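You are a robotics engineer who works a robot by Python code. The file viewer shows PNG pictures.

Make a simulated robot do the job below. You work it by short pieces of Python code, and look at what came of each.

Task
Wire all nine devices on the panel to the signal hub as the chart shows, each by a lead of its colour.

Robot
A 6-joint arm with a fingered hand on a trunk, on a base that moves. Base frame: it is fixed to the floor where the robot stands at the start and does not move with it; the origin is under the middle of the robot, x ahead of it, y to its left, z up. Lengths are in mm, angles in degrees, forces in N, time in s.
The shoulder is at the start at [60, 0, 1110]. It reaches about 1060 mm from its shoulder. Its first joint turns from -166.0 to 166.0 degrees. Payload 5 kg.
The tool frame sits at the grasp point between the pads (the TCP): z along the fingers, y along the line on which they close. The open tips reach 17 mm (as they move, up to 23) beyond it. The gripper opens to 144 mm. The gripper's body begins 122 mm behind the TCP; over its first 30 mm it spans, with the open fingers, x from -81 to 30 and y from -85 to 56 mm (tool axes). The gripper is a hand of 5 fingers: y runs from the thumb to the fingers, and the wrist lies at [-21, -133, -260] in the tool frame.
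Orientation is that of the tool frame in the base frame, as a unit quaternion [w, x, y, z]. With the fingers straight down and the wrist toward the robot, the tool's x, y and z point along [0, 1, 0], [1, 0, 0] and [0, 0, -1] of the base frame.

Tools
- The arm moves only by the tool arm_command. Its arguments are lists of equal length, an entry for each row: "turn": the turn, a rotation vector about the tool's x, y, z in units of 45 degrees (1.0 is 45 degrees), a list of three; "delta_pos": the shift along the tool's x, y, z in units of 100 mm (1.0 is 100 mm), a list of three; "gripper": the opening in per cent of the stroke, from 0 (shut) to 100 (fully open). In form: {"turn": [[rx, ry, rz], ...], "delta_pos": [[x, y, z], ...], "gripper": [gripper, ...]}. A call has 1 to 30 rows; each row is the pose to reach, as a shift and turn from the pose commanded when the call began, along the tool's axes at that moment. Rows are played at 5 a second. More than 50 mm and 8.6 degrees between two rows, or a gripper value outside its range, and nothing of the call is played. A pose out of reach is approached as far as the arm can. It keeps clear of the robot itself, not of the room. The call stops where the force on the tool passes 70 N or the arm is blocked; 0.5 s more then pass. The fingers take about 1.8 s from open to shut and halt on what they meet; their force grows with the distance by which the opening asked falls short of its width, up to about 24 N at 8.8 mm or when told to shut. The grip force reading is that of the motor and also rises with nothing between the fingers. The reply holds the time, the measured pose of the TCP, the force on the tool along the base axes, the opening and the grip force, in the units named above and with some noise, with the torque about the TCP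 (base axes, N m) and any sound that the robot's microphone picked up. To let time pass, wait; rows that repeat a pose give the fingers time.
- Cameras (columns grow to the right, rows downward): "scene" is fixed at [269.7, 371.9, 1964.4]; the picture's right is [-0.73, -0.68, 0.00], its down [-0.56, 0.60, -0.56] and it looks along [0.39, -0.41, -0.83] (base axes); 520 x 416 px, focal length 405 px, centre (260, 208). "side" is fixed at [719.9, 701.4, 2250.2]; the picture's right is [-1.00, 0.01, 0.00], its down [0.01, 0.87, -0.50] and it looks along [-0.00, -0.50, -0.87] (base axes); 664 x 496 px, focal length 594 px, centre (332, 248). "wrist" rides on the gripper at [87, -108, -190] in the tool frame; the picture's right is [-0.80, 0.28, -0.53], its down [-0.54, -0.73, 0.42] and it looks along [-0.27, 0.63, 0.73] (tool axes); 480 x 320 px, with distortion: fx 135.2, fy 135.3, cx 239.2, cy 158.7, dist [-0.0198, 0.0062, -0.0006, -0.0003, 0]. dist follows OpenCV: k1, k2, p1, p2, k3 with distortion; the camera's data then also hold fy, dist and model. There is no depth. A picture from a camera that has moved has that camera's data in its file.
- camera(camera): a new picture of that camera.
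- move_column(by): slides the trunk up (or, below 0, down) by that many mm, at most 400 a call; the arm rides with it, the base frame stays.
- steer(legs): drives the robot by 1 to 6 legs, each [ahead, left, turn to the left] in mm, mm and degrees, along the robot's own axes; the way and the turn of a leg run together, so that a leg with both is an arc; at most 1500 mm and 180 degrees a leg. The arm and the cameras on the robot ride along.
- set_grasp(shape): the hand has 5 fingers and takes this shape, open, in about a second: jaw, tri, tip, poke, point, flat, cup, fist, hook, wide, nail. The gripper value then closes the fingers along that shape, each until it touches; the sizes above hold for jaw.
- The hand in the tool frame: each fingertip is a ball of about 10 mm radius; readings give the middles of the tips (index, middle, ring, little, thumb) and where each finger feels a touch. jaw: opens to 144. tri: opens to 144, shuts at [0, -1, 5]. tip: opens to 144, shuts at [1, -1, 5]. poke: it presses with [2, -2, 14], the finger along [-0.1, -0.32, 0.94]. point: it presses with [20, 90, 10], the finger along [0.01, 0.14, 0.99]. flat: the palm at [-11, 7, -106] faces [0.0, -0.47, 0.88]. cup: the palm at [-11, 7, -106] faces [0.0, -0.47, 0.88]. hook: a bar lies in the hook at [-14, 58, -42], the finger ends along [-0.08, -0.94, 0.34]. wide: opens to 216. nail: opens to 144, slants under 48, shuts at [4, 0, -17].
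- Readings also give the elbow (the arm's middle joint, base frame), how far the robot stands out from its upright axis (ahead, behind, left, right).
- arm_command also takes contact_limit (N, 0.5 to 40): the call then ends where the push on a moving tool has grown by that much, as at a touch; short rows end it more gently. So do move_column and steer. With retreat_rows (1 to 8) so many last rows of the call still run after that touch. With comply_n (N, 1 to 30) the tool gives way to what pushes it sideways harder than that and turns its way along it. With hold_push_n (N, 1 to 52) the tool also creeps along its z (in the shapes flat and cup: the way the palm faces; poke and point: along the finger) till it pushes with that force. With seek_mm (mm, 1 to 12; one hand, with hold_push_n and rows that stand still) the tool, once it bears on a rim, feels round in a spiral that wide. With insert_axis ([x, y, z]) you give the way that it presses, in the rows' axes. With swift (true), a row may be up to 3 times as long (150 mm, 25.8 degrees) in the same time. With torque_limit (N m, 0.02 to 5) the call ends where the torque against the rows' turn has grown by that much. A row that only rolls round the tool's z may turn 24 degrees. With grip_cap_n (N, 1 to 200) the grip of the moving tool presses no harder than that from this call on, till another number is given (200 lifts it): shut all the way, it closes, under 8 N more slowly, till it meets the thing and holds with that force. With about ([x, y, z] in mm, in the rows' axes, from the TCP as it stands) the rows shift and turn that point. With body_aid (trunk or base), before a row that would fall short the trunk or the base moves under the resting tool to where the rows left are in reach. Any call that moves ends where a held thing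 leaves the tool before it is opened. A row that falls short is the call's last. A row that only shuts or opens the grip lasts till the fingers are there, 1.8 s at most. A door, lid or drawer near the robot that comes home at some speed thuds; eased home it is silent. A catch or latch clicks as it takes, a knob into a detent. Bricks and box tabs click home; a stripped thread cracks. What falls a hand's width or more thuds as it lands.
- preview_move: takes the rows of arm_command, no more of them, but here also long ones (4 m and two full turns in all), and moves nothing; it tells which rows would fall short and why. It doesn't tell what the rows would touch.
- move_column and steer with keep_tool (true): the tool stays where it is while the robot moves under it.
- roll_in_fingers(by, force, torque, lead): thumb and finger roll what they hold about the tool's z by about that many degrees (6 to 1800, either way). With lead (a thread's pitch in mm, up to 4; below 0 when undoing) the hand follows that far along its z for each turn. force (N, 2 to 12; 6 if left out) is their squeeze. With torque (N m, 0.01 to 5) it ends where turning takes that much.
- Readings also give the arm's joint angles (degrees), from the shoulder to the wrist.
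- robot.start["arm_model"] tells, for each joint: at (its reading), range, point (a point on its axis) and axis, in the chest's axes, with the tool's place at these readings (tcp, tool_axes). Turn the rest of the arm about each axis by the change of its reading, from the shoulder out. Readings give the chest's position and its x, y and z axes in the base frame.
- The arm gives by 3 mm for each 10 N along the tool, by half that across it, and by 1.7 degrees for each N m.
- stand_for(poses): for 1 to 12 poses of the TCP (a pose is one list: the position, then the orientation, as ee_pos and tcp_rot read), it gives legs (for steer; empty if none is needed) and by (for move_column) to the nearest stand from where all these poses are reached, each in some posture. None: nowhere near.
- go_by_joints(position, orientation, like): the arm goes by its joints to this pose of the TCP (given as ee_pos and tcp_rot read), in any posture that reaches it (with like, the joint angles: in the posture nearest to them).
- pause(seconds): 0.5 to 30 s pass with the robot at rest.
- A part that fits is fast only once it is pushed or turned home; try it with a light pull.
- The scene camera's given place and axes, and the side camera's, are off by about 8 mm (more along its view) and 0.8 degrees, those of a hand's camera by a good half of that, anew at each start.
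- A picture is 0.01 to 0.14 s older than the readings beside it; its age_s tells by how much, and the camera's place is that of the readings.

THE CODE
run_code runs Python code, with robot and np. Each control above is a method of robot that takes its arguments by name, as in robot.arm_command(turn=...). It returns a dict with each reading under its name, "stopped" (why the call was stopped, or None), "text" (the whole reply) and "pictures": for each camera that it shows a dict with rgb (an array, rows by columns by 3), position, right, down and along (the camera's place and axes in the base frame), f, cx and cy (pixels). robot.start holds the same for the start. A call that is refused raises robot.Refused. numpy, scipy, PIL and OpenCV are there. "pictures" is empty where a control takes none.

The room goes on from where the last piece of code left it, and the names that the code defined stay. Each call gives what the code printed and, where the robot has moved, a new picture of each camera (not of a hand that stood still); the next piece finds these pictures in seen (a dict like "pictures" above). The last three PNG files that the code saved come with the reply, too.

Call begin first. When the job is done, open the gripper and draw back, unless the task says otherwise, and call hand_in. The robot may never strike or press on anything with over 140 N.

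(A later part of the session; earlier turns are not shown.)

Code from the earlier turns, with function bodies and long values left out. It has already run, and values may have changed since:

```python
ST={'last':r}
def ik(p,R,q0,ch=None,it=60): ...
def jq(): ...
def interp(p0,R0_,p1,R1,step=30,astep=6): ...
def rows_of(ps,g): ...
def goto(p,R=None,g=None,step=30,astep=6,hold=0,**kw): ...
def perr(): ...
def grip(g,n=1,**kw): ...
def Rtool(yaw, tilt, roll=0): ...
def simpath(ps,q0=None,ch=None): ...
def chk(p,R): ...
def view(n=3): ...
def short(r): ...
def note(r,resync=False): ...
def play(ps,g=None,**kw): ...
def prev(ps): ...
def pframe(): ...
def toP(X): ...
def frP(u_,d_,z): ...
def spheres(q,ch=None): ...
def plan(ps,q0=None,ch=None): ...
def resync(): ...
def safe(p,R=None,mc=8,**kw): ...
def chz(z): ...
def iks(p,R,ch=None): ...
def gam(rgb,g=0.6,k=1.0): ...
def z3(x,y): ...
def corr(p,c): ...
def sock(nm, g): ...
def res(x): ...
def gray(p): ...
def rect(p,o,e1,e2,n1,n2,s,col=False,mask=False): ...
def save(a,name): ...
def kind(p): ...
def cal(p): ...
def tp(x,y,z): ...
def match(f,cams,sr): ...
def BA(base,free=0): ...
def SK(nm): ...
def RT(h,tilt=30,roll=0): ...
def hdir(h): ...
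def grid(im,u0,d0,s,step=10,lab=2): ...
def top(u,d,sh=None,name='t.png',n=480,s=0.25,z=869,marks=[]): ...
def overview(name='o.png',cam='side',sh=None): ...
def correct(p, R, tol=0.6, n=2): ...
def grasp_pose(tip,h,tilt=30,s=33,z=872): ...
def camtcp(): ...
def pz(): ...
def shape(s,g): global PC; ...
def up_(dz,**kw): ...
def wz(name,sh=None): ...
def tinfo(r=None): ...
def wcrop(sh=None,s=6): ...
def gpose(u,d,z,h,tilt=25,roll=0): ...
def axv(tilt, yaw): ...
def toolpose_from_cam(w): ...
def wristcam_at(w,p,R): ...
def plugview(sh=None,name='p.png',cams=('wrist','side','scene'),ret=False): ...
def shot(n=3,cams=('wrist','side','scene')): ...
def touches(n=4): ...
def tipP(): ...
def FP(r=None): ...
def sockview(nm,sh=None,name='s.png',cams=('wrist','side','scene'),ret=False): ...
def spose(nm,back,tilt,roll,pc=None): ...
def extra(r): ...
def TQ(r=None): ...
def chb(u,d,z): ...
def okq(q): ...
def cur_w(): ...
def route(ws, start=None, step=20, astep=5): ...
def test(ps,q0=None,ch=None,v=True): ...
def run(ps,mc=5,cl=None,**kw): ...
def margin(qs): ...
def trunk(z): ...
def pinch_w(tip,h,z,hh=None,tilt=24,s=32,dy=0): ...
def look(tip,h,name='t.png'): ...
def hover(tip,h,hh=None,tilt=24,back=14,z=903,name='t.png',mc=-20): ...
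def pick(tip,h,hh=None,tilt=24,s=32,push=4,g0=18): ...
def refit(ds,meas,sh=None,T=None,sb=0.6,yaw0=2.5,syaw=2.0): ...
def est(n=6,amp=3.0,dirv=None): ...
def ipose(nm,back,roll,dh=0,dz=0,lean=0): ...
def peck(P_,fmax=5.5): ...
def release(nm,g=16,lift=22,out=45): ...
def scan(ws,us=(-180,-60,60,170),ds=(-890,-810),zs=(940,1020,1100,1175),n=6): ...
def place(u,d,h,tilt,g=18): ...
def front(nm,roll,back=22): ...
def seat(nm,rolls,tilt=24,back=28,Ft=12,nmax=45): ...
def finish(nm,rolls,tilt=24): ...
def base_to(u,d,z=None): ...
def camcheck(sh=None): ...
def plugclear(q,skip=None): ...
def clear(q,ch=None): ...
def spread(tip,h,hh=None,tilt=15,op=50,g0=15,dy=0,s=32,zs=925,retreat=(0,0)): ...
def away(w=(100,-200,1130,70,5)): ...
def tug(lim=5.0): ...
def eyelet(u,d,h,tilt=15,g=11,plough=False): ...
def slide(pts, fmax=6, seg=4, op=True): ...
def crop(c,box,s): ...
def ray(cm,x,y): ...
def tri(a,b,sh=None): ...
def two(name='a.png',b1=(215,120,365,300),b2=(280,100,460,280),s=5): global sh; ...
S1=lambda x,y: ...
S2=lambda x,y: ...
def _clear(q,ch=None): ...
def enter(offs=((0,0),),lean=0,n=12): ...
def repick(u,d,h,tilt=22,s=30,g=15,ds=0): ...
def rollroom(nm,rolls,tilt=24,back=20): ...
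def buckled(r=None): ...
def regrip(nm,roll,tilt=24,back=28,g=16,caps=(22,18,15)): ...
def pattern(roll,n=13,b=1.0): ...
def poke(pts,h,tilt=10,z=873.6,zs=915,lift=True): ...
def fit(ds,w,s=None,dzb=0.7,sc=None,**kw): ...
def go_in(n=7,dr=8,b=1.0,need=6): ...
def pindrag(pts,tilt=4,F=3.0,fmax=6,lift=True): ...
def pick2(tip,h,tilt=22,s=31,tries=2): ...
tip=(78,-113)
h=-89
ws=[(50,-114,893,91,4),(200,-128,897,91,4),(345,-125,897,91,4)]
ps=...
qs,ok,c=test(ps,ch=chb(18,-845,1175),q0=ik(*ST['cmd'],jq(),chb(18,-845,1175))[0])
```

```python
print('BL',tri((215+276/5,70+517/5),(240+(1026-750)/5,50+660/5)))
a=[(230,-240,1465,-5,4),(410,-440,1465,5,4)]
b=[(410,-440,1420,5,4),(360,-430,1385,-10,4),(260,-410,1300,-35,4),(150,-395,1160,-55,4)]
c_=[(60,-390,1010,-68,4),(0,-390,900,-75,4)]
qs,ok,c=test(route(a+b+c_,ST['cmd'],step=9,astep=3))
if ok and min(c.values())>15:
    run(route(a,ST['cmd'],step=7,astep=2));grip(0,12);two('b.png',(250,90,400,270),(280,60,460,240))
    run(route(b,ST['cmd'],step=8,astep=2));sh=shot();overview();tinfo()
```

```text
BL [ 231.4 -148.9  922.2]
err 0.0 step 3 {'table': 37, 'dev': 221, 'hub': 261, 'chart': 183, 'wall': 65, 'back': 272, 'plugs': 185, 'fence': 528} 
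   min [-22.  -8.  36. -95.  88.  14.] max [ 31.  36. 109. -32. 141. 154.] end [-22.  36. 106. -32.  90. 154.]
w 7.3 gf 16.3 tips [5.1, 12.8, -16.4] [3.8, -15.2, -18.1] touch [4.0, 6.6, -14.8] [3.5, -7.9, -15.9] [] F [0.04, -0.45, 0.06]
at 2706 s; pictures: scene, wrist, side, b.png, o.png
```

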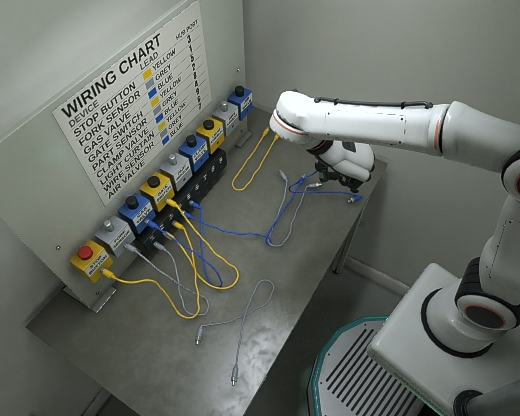

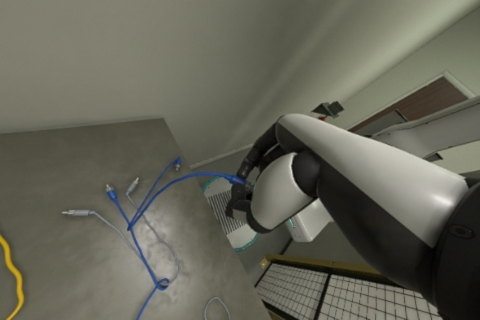

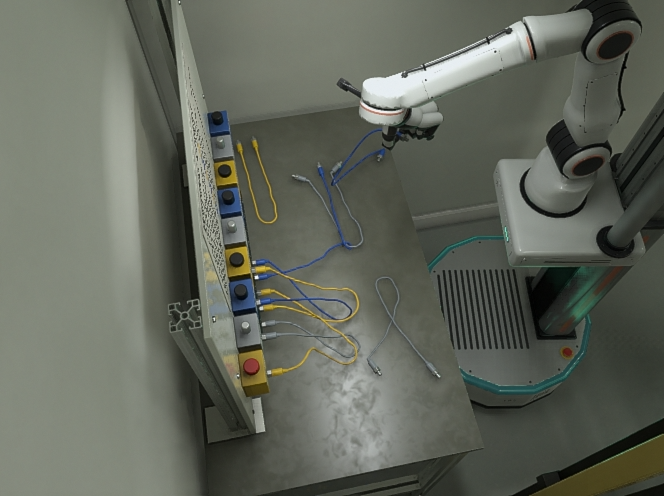

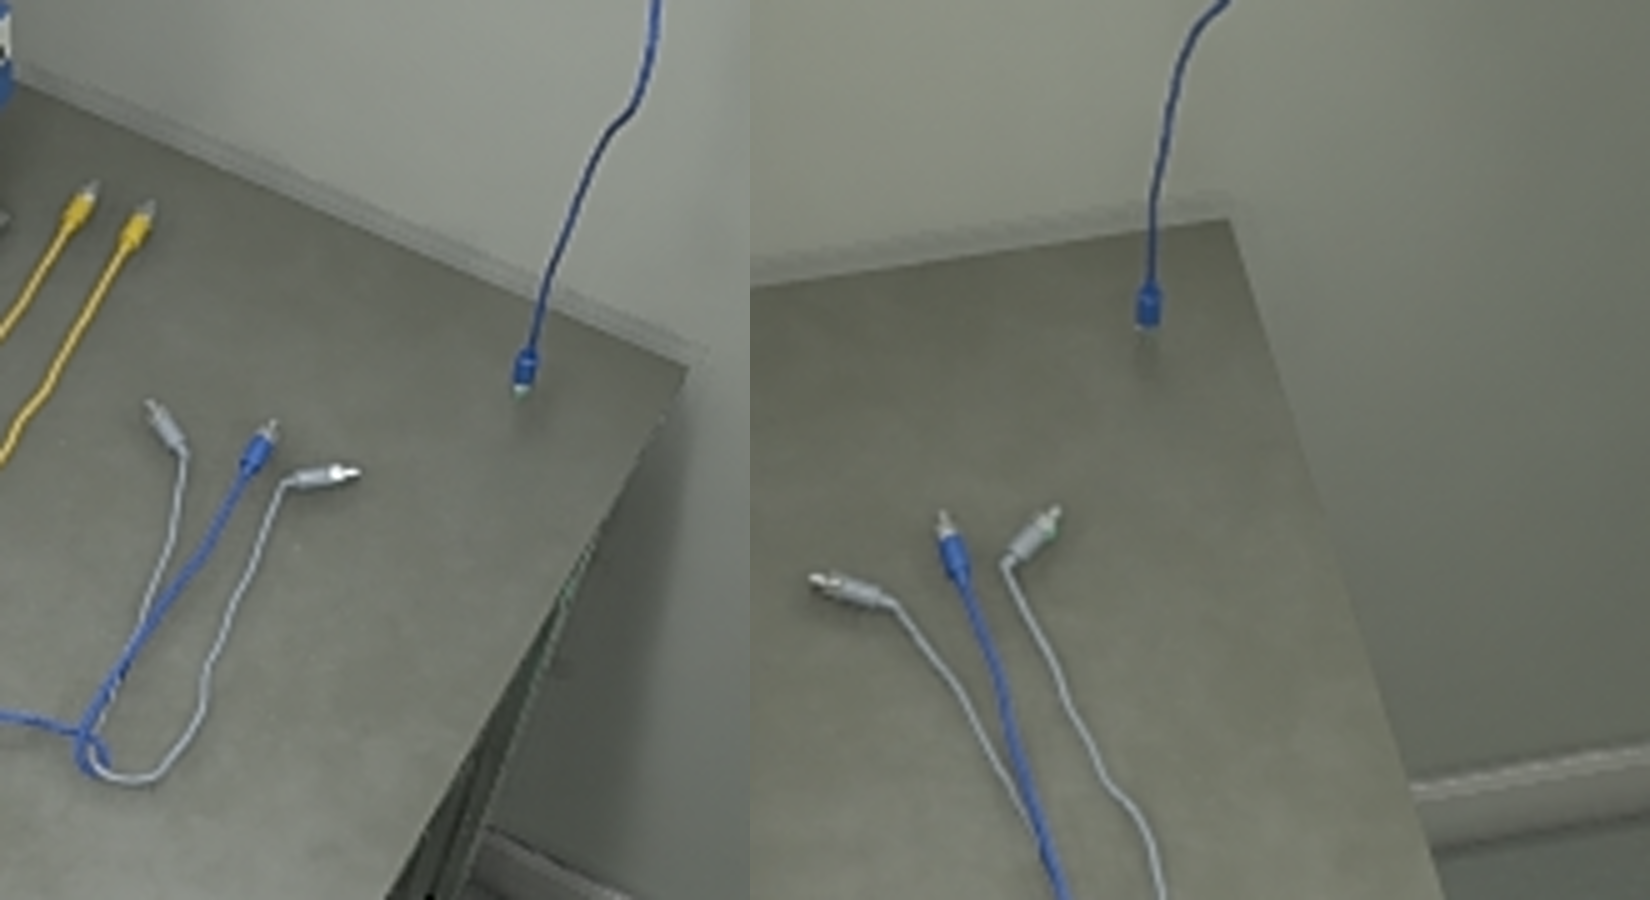

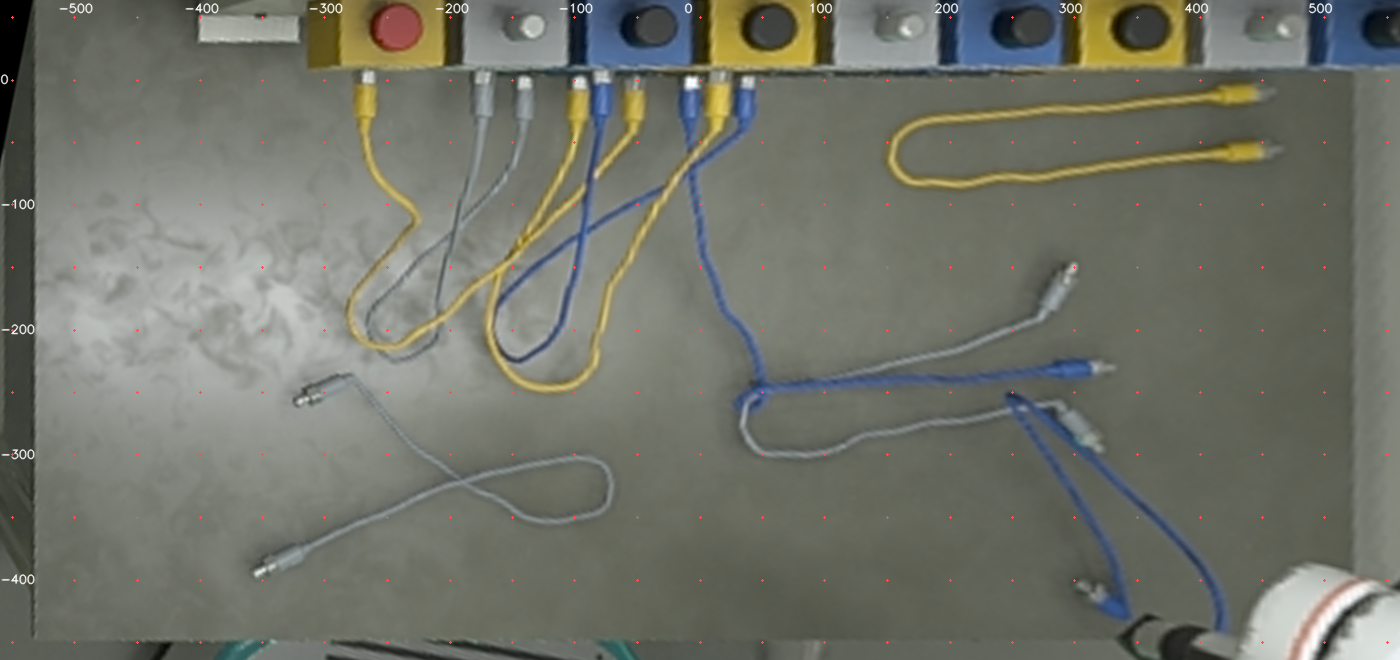

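```python
a=[(170,-360,1280,-40,4),(230,-350,1400,-25,4),(300,-380,1460,-20,4),(420,-425,1460,-22,4)]
b=[(420,-425,1425,-22,4),(340,-420,1385,-28,4),(200,-412,1310,-42,4),(70,-406,1205,-55,4),(-25,-402,1060,-66,4),(-65,-400,900,-75,4)]
qs,ok,c=test(route(a+b,ST['cmd'],step=9,astep=3))
if ok and min(c.values())>15:
    run(route(a,ST['cmd'],step=7,astep=2));grip(0,15);two('b.png',(250,90,400,270),(280,60,460,240))
    run(route(b[:5],ST['cmd'],step=8,astep=2));sh=shot();overview();tinfo()
```

```text
err 0.0 step 2 {'table': 37, 'dev': 231, 'hub': 270, 'chart': 255, 'wall': 59, 'back': 358, 'plugs': 195, 'fence': 475} 
   min [-29.  -3.  63. -87.  91.  31.] max [ 24.  37. 106. -28. 135. 158.] end [-29.  37. 104. -28.  91. 158.]
w 5.2 gf 15.9 tips [4.5, 13.5, -15.8] [4.3, -15.1, -17.4] touch [3.6, 5.8, -11.4] [3.6, -7.0, -12.9] [] F [0.12, 0.22, -0.16]
at 2745 s; pictures: scene, wrist, side, b.png, o.png
```

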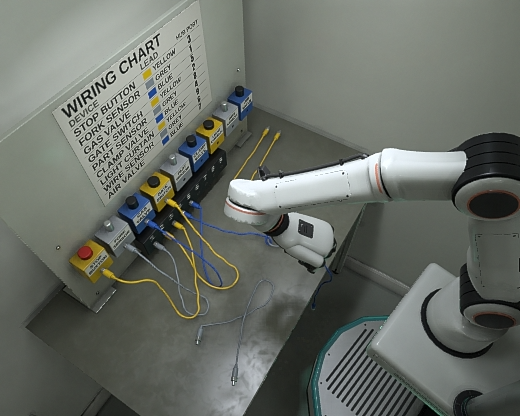

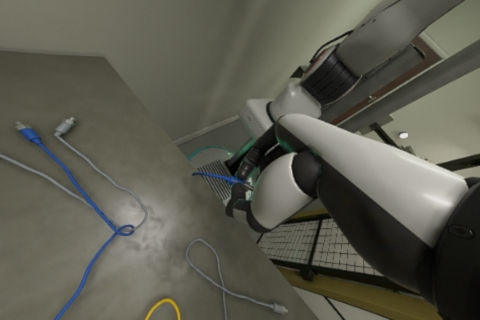

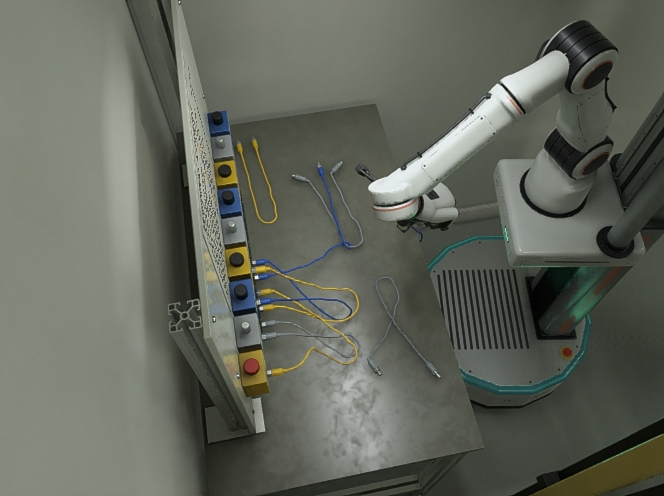

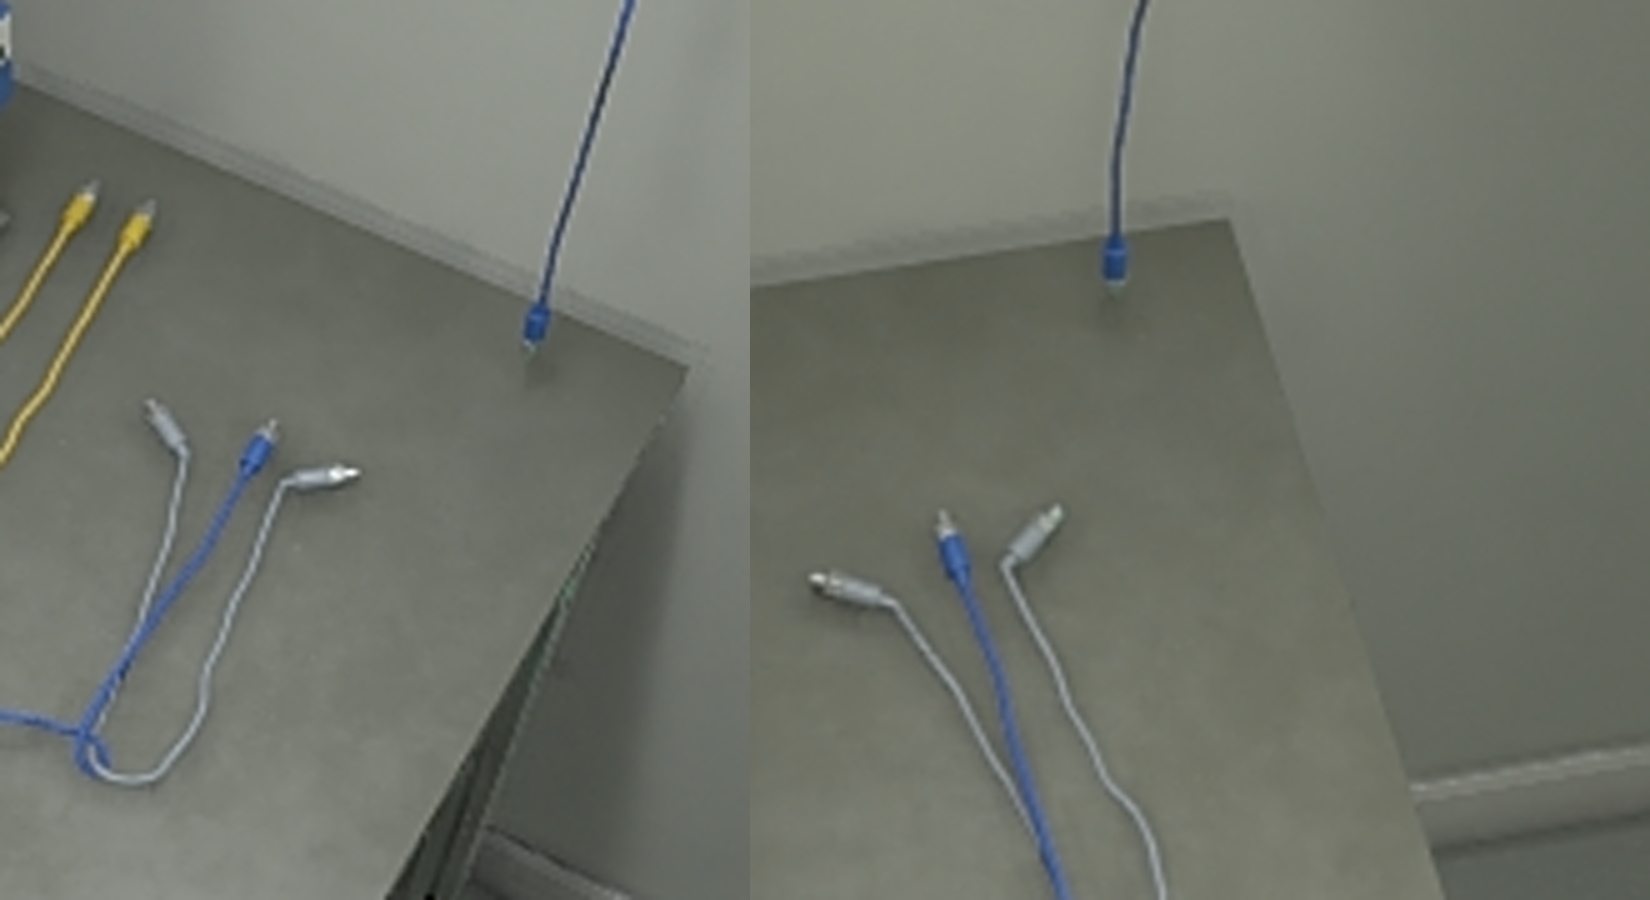

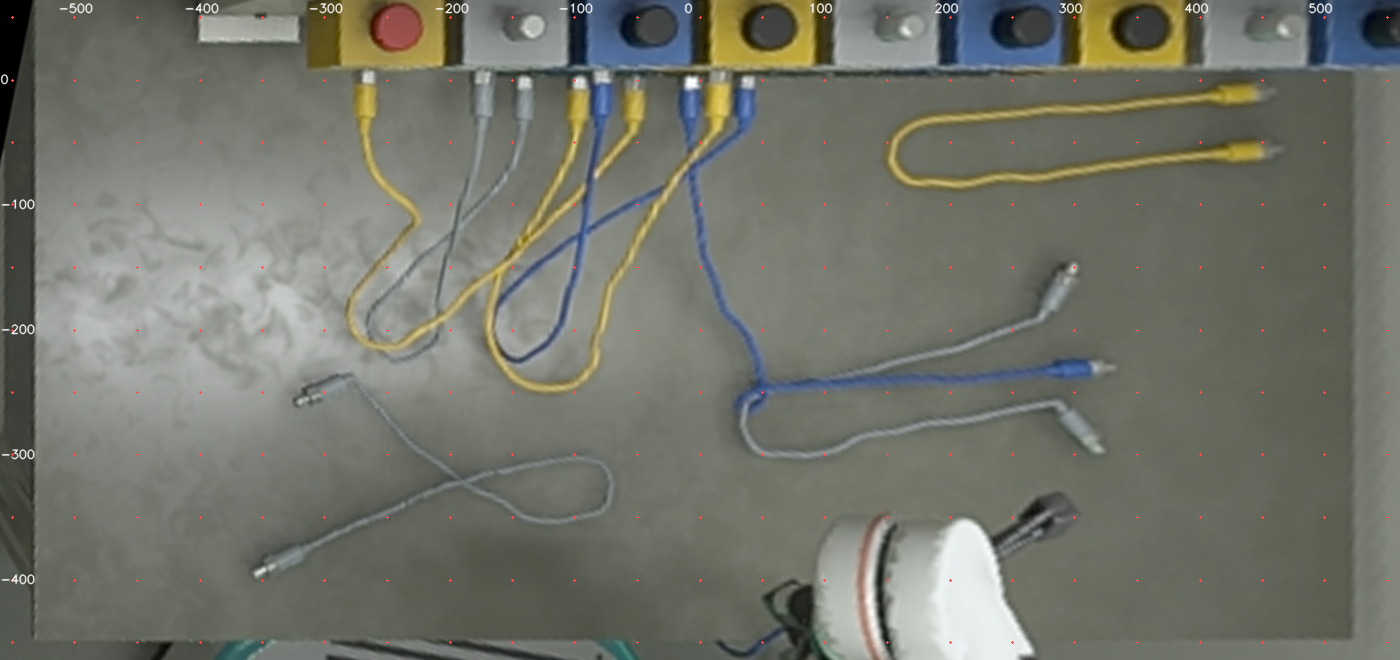

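```python
a=[(-10,-470,1080,-60,4),(40,-490,1250,-40,4),(90,-510,1400,-20,4),(110,-510,1470,-15,4)]
ps=route(a,ST['cmd'],step=7,astep=2)
for b in [(18,-845),(18,-920)]:
    ch=chb(b[0],b[1],1175);test(ps,ik(*ST['cmd'],jq(),ch)[0],ch)
qs,ok,c=test(ps)
if not ok:
    base_to(18,-925);qs,ok,c=test(ps)
if ok:
    for i in range(0,len(ps),8):
        r=run(ps[i:i+8]);print(FP(),r['gripper_width'],end=' ')
        if np.linalg.norm(FP())>3.5: break
    grip(0,10);two('b.png',(250,120,400,300),(340,100,520,280));tinfo()
```

```text
err 907.3 step 194 {'table': 199, 'dev': 288, 'hub': 362, 'chart': 100, 'wall': 174, 'back': 203, 'fence': 473} 
   min [ -30.  -23.   16. -164.  111. -170.] max [ -2.  54. 119. -45. 164. 139.] end [  -2.   46.   18. -164.  164. -170.]
err 0.0 step 2 {'table': 199, 'dev': 288, 'hub': 362, 'chart': 294, 'wall': 367, 'back': 397, 'fence': 473} 
   min [ -27.  -11.   79. -113.  115.   26.] max [-20.  28. 106. -49. 162. 133.] end [ -20.  -10.   79. -113.  162.   26.]
err 909.9 step 193 {'table': 199, 'dev': 288, 'hub': 362, 'chart': 112, 'wall': 182, 'back': 215, 'plugs': 286, 'fence': 473} 
   min [ -29.  -23.    2. -164.  111. -172.] max [ -2.  60. 119. -45. 164. 139.] end [  -2.   55.    2. -164.  164. -172.]
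base [  12.9 -930.8    0. ] 0.3  {}
err 0.0 step 2 {'table': 199, 'dev': 288, 'hub': 362, 'chart': 294, 'wall': 367, 'back': 397, 'plugs': 286, 'fence': 473} 
   min [ -26.  -10.   78. -111.  115.   27.] max [-19.  28. 105. -50. 160. 132.] end [ -19.   -9.   78. -111.  160.   27.]
[-0.5 -0.1 -1.1] 5.0 [0.2 0.1 0.1] 5.0 [ 0.2  0.1 -0.5] 5.0 [-0.5 -0.9 -0.4] 4.9 [-0.2  0.  -0.4] 4.9 [-0.7  0.4 -0.7] 4.9 [ 0.6 -0.1 -0.1] 5.0 [ 1.5  0.4 -0.6] 5.0 [-0.8  0.2 -1.6] 5.0 w 5.0 gf 16.8 tips [5.5, 12.1, -16.5] [3.3, -15.0, -18.6] touch [2.5, 6.2, -10.9] [3.4, -6.7, -12.2] [] F [-0.16, 0.13, -0.73]
at 2769 s; pictures: scene, wrist, side, b.png
```

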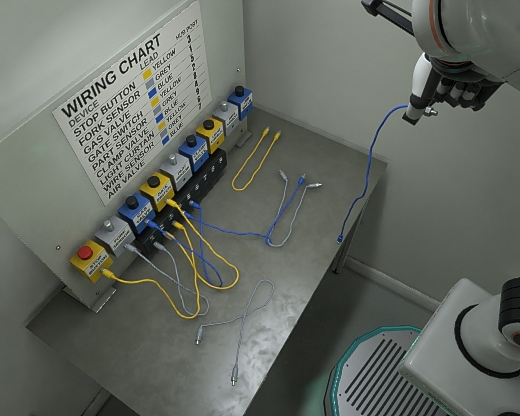

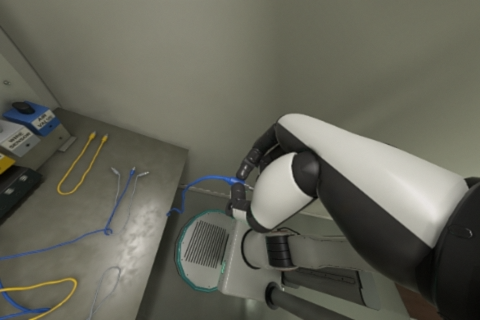

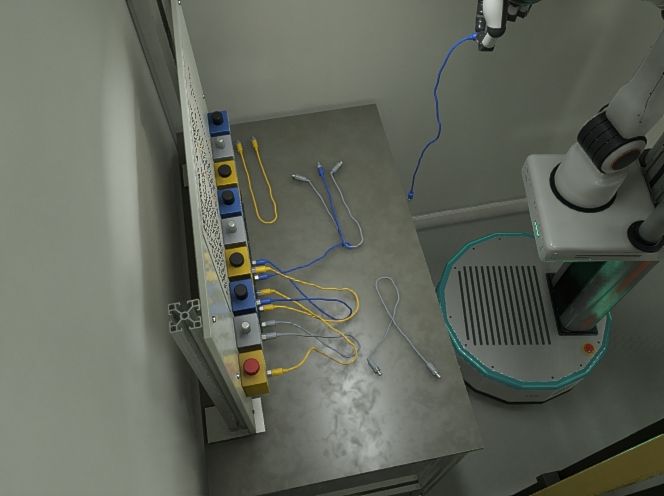

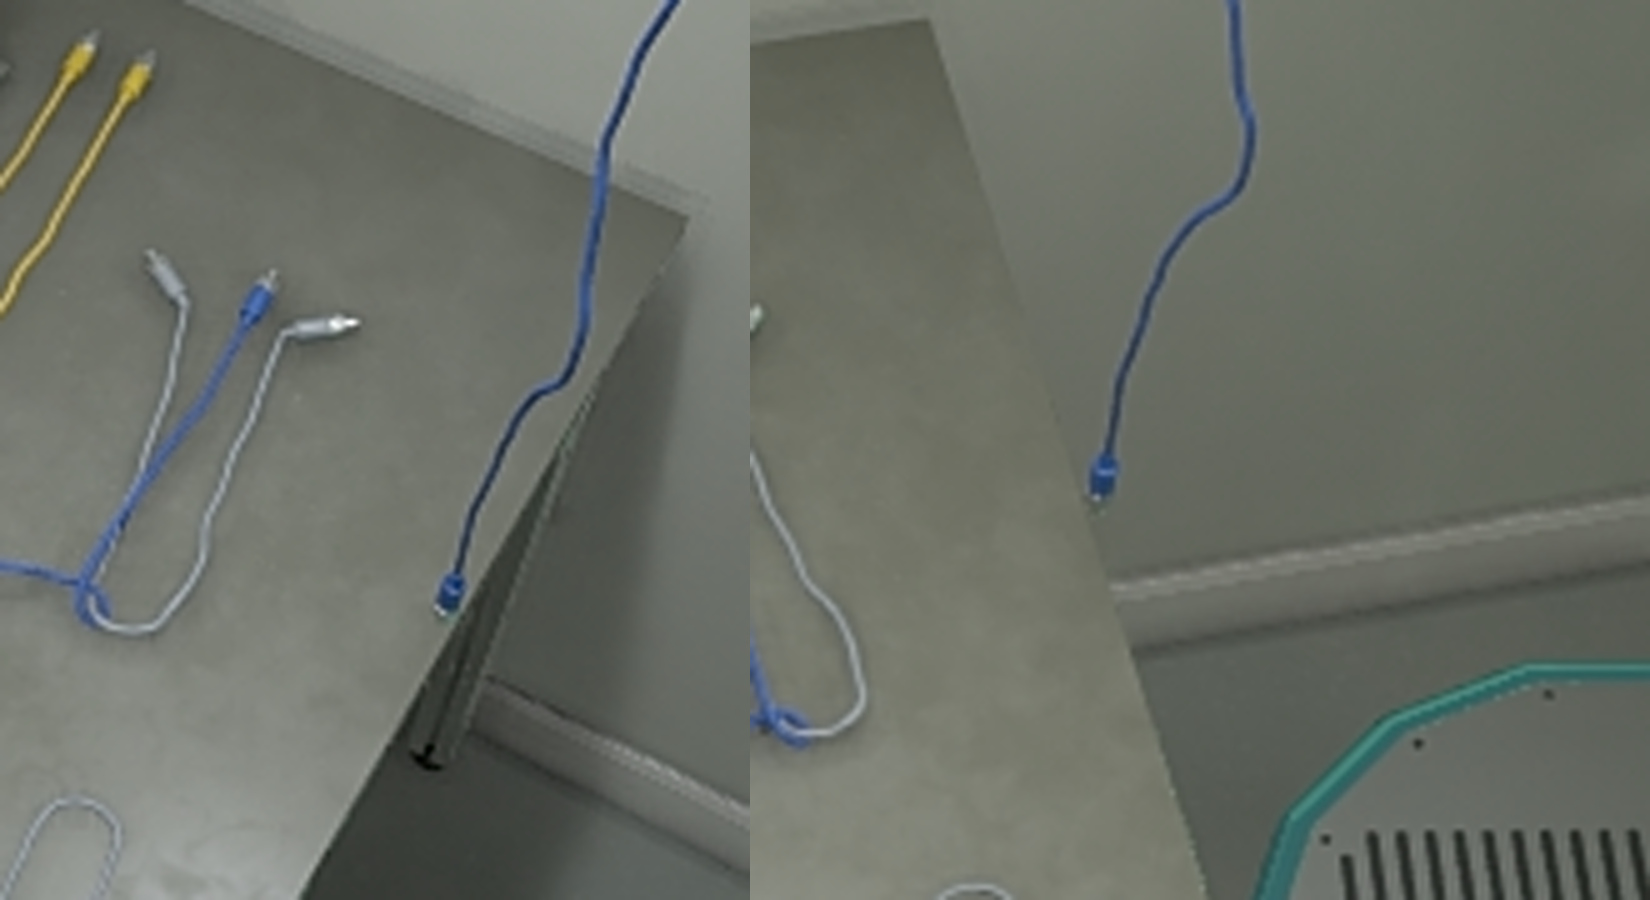

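```python
run(route([(250,-400,1470,-15,6)],ST['cmd'],step=7,astep=2))
base_to(80,-835)
a=[(415,-250,1460,-15,10)]
b=[(415,-250,1425,-15,10),(340,-268,1385,-25,10),(210,-300,1310,-40,8),(105,-335,1205,-52,6),(35,-358,1060,-62,4),(5,-365,900,-70,4)]
qs,ok,c=test(route(a+b,ST['cmd'],step=9,astep=3))
if ok and min(c.values())>15:
    run(route(a,ST['cmd'],step=7,astep=2));grip(0,15)
    run(route(b[:4],ST['cmd'],step=7,astep=2));sh=shot();overview();tinfo()
```

```text
base [  80.5 -832.6    0. ] 0.3  {}
err 0.0 step 3 {'table': 37, 'dev': 203, 'hub': 237, 'chart': 202, 'wall': 63, 'back': 303, 'plugs': 168, 'fence': 541} 
   min [-29.  -8.  44. -92.  92.  35.] max [  9.  38. 102. -32. 138. 154.] end [-29.  38. 102. -32.  92. 154.]
w 5.0 gf 16.1 tips [5.2, 12.8, -16.3] [3.3, -15.1, -18.0] touch [1.4, 5.4, -10.2] [3.4, -7.2, -11.7] [] F [0.07, -0.4, 0.18]
at 2805 s; pictures: scene, wrist, side, o.png
```

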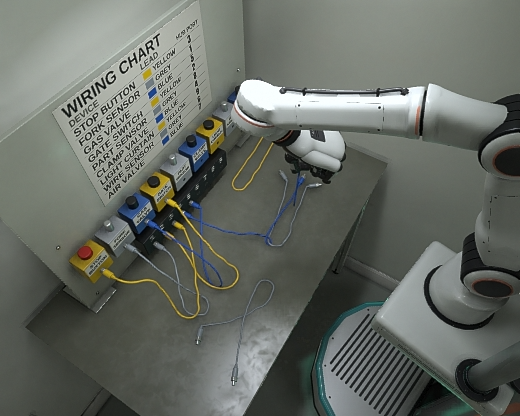

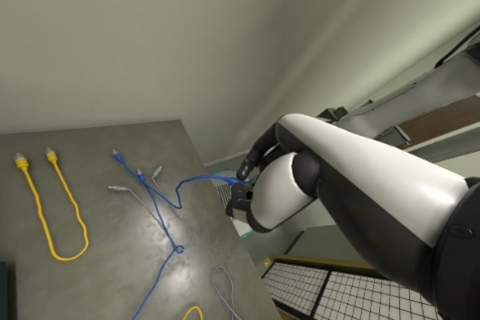

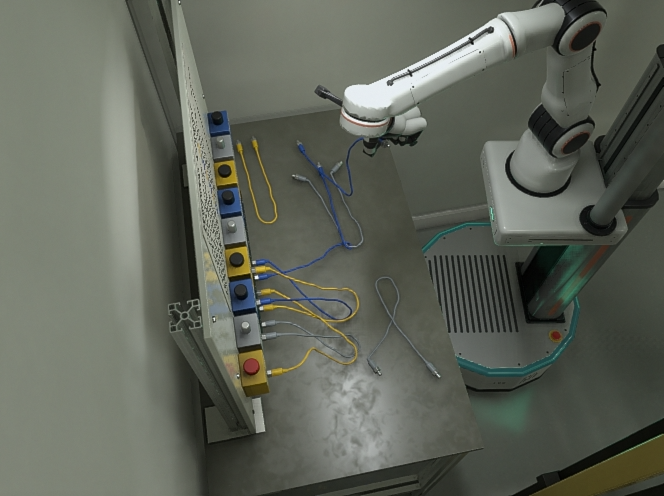

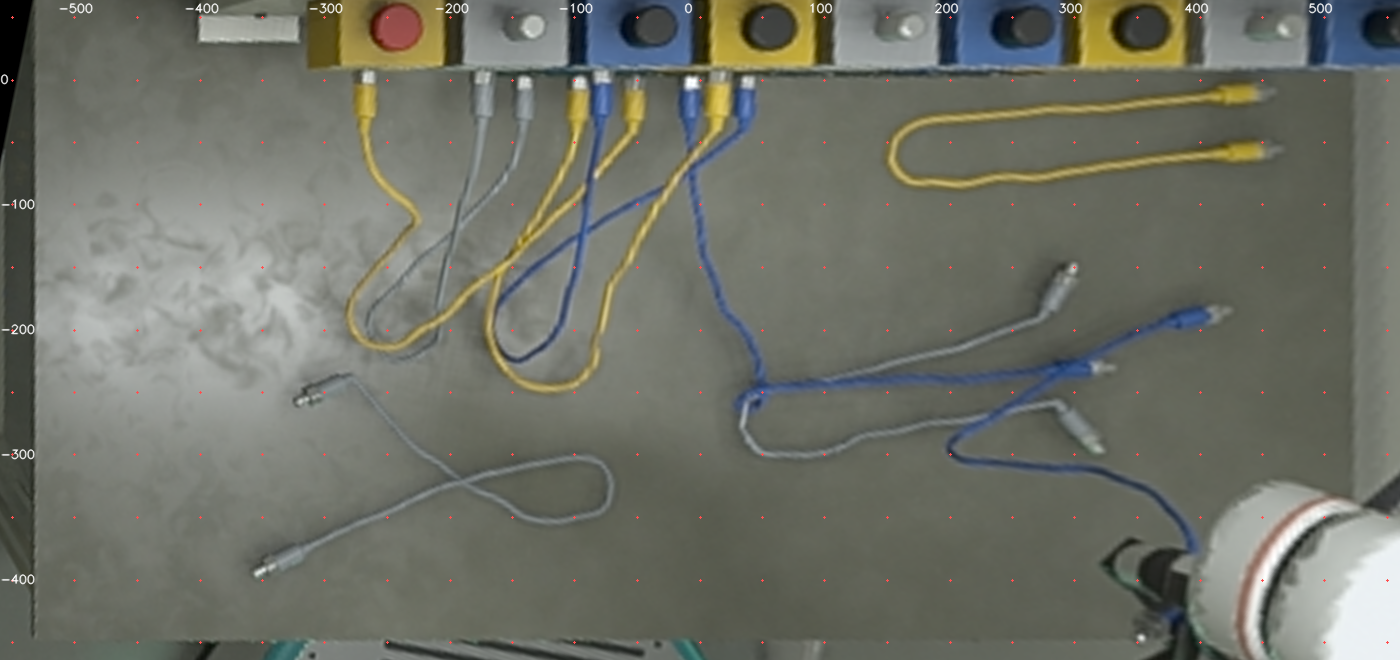

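```python
run(route(b[4:],ST['cmd'],step=8,astep=2));est(4);tinfo()
place(5,-365,-70,4)
run(route([(5,-365,970,-60,8),(-150,-380,1080,-10,10)],ST['cmd'],step=20,astep=5));sh=shot();overview()
```

```text
w 5.0 gf 16.3 tips [5.2, 12.8, -16.3] [3.3, -15.1, -18.0] touch [0.9, 6.1, -9.8] [3.6, -7.1, -10.5] [] F [0.1, 0.3, 0.2] 
placed [   4.1 -365.2  876.5]
at 2828 s; pictures: scene, wrist, side, o.png
```

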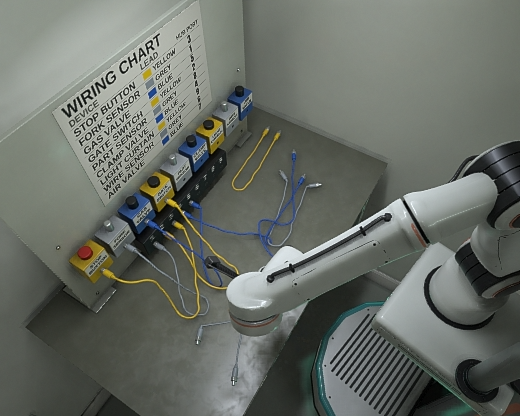

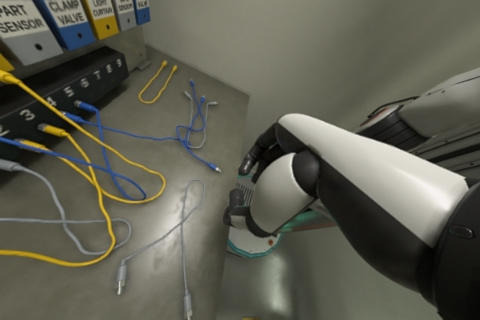

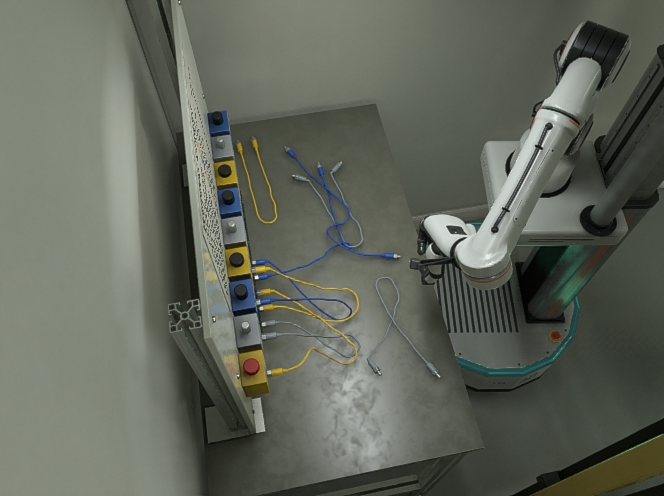

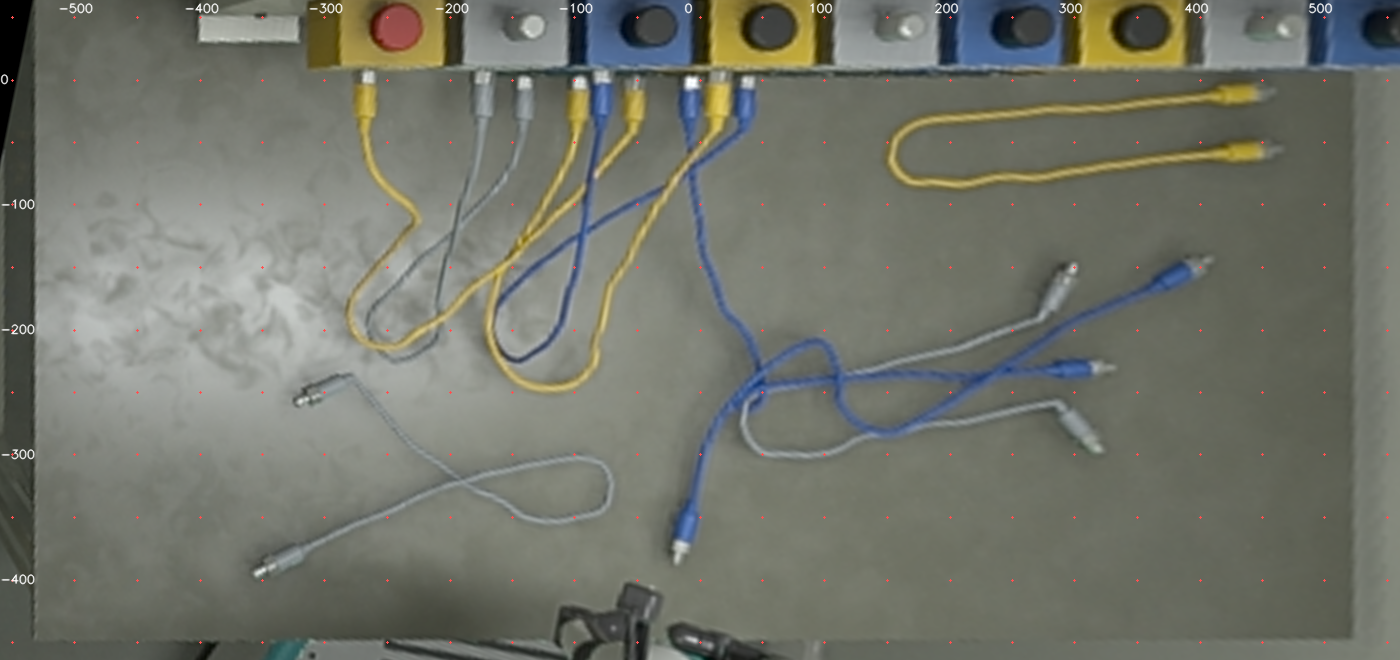

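```python
tip=(-362,-398);h=115
ws=[pinch_w(tip,h,903,None,22,46,-6),pinch_w(tip,h,868,None,22,31),(-330,-380,960,115,22)]
o=scan(ws,us=(-180,-60,60,170),ds=(-1020,-950,-880),zs=(960,1035,1110),n=10)
```

```text
(31, -60, -1020, 960, [-23.0, 17.0, 103.0, 37.0, 41.0, -50.0], [-24.0, 15.0, 97.0, 28.0, 46.0, -41.0])
(30, 60, -1020, 960, [-35.0, 22.0, 95.0, 30.0, 34.0, -30.0], [-36.0, 21.0, 89.0, 20.0, 41.0, -23.0])
(28, 170, -1020, 960, [-45.0, 31.0, 82.0, 17.0, 33.0, -10.0], [-45.0, 30.0, 75.0, 9.0, 41.0, -6.0])
(28, -60, -1020, 1035, [-23.0, 23.0, 106.0, 51.0, 34.0, -62.0], [-24.0, 19.0, 102.0, 40.0, 38.0, -50.0])
(28, -180, -1020, 960, [-9.0, 15.0, 105.0, 38.0, 51.0, -65.0], [-11.0, 12.0, 100.0, 30.0, 56.0, -58.0])
(27, -60, -1020, 1110, [-23.0, 30.0, 108.0, 68.0, 30.0, -79.0], [-24.0, 25.0, 105.0, 54.0, 32.0, -64.0])
(27, -60, -1020, 1110, [-23.0, 30.0, 108.0, -97.0, -30.0, 117.0], [-24.0, 25.0, 105.0, -109.0, -32.0, 133.0])
(25, -180, -1020, 1110, [-9.0, 29.0, 110.0, 61.0, 40.0, -88.0], [-11.0, 23.0, 108.0, 52.0, 42.0, -77.0])
(25, -180, -1020, 1110, [-9.0, 29.0, 110.0, -98.0, -40.0, 113.0], [-11.0, 23.0, 108.0, -107.0, -42.0, 125.0])
(25, -180, -1020, 1035, [-9.0, 21.0, 109.0, 48.0, 44.0, -76.0], [-11.0, 17.0, 105.0, 40.0, 48.0, -66.0])
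at 2828 s; pictures: none, as the robot has not moved
```

```python
print(toP(np.zeros(3)))
run(route([(-200,-350,1000,20,10)],ST['cmd'],step=25,astep=6))
base_to(-130,-985,1000)
w=pinch_w(tip,h,903,None,22,46,-6)
ps=route([(-280,-360,980,70,2),(w[0],w[1],950,h,15),w],ST['cmd'],step=20,astep=4)
qs,ok,c=test(ps)
if ok:
    run(ps,mc=-20);est(3);look(tip,h)
```

```text
[-179.1 -889.6    0. ]
base [-128.3 -979.3    0. ] -0.3  {}
err 0.0 step 12 {'table': 39, 'dev': 293, 'hub': 299, 'chart': 340, 'wall': 597, 'back': 443, 'plugs': 243, 'fence': 217} 
   min [-33.   2. 101. -62.  29. -66.] max [-16.  13. 114.  47.  77.  86.] end [-16.  13. 114.  47.  41. -66.]
at 2847 s; pictures: scene, wrist, side, t.png
```

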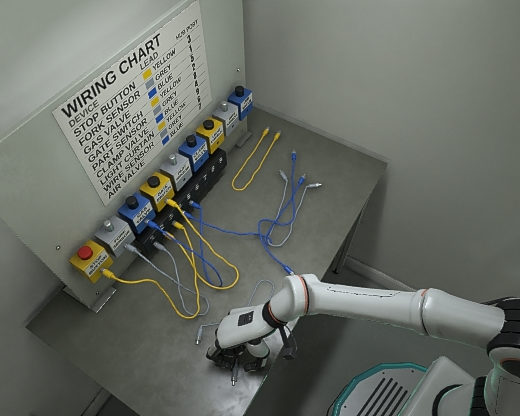

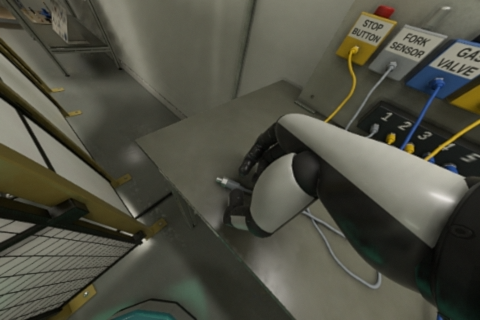

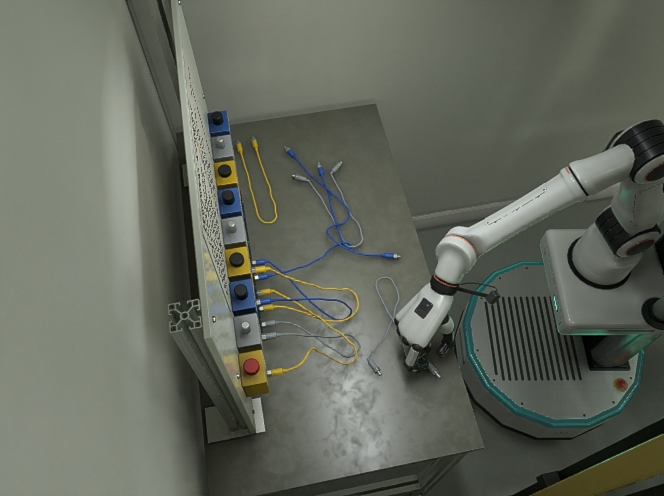

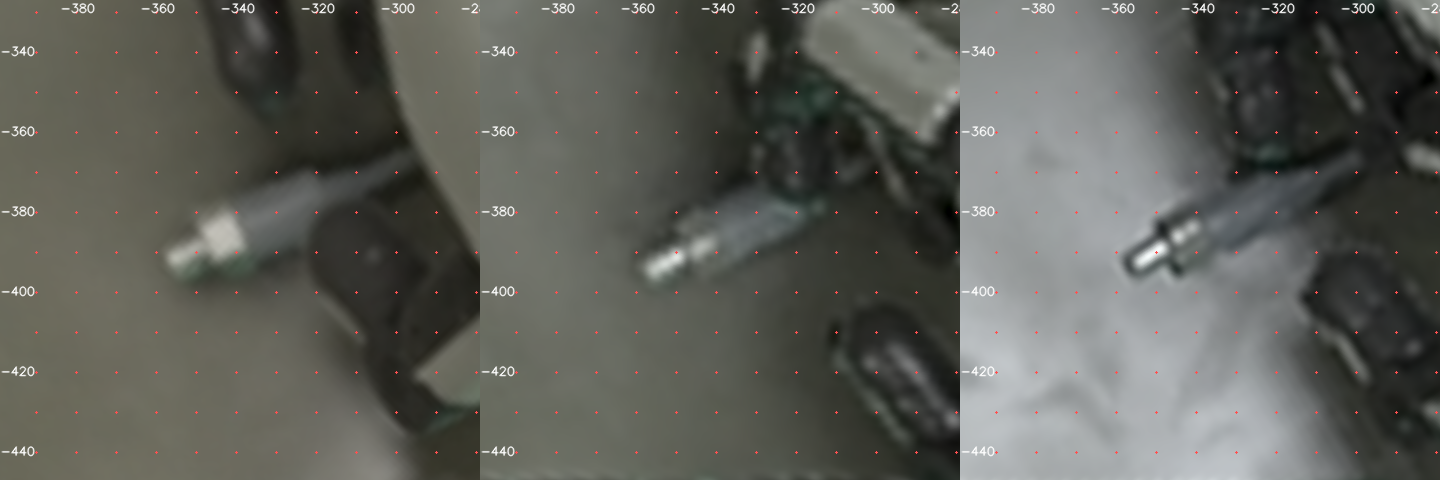

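```python
tip=(-357,-394.7);h=117
ok=pick(tip,h,None,22,31);print(ok)
if ok:
    r=grip(0,3,grip_cap_n=18);tinfo()
    ps=route([(-328,-378,950,115,18),(-285,-330,1010,75,2),(-190,-280,1070,30,12),(-70,-240,1080,5,20,12)],ST['cmd'],step=12,astep=3)
    qs,ok,c=test(ps)
    if ok:
        run(ps);base_to(0,-835,1080)
        run(route([(42,-190,1040,0,22,25),(42,-110,955,0,22,33)],ST['cmd'],step=10,astep=3));tinfo();front('h6',31);overview()
```

```text
down [[-3.2, 16.1, -7.1], None, None, None, None] [-329.7 -379.5  873. ]
w 9.5 gf 6.7 tips [4.6, 13.6, -16.7] [3.8, -17.4, -19.2] touch [5.1, 5.2, -15.0] [0.5, -10.3, -12.3] [] F [-1.12, -0.32, 3.09] 
w 7.2 gf 10.7 tips [4.9, 12.1, -16.3] [3.1, -16.8, -18.1] touch [3.9, 5.2, -14.1] [2.8, -8.0, -15.6] [] F [-0.1, -0.14, -0.19] 
True
w 6.2 gf 8.3 tips [3.7, 13.3, -15.4] [3.1, -16.8, -18.1] touch [4.7, 4.6, -13.3] [2.4, -8.8, -14.8] [] F [0.0, 0.01, -0.3] 
err 0.0 step 8 {'table': 33, 'dev': 228, 'hub': 249, 'chart': 256, 'wall': 538, 'back': 359, 'plugs': 185, 'fence': 227} 
   min [-31.   5.  74. -59.  32. -67.] max [-14.  20. 112.  46.  82.  79.] end [-14.  20.  74. -50.  82.  79.]
base [  -0.5 -841.2    0. ] 0.2  {}
w 6.5 gf 8.5 tips [5.3, 11.9, -15.8] [2.9, -16.1, -17.6] touch [4.4, 4.7, -13.9] [3.3, -7.6, -15.1] [] F [0.1, -0.7, 0.3] 
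touch [[4.0, 5.1, -14.0], [2.9, -7.7, -14.6]] w 6.5
t 2891.6 p [863.9, -53.8, 916.5] F [0.1, -0.3, -0.1] w 6.5 gf 8.3 q [-8.0, 36.6, 0.0, 80.0, -25.3, 56.7, 92.1]  {'mean force': [0.23, -0.05, -0.21], 'touch': [[3.8, 5.6, -13.5], None, None, None, [2.8, -7.9, -14.3]]}
at 2892 s; pictures: scene, wrist, side, p.png, o.png
```

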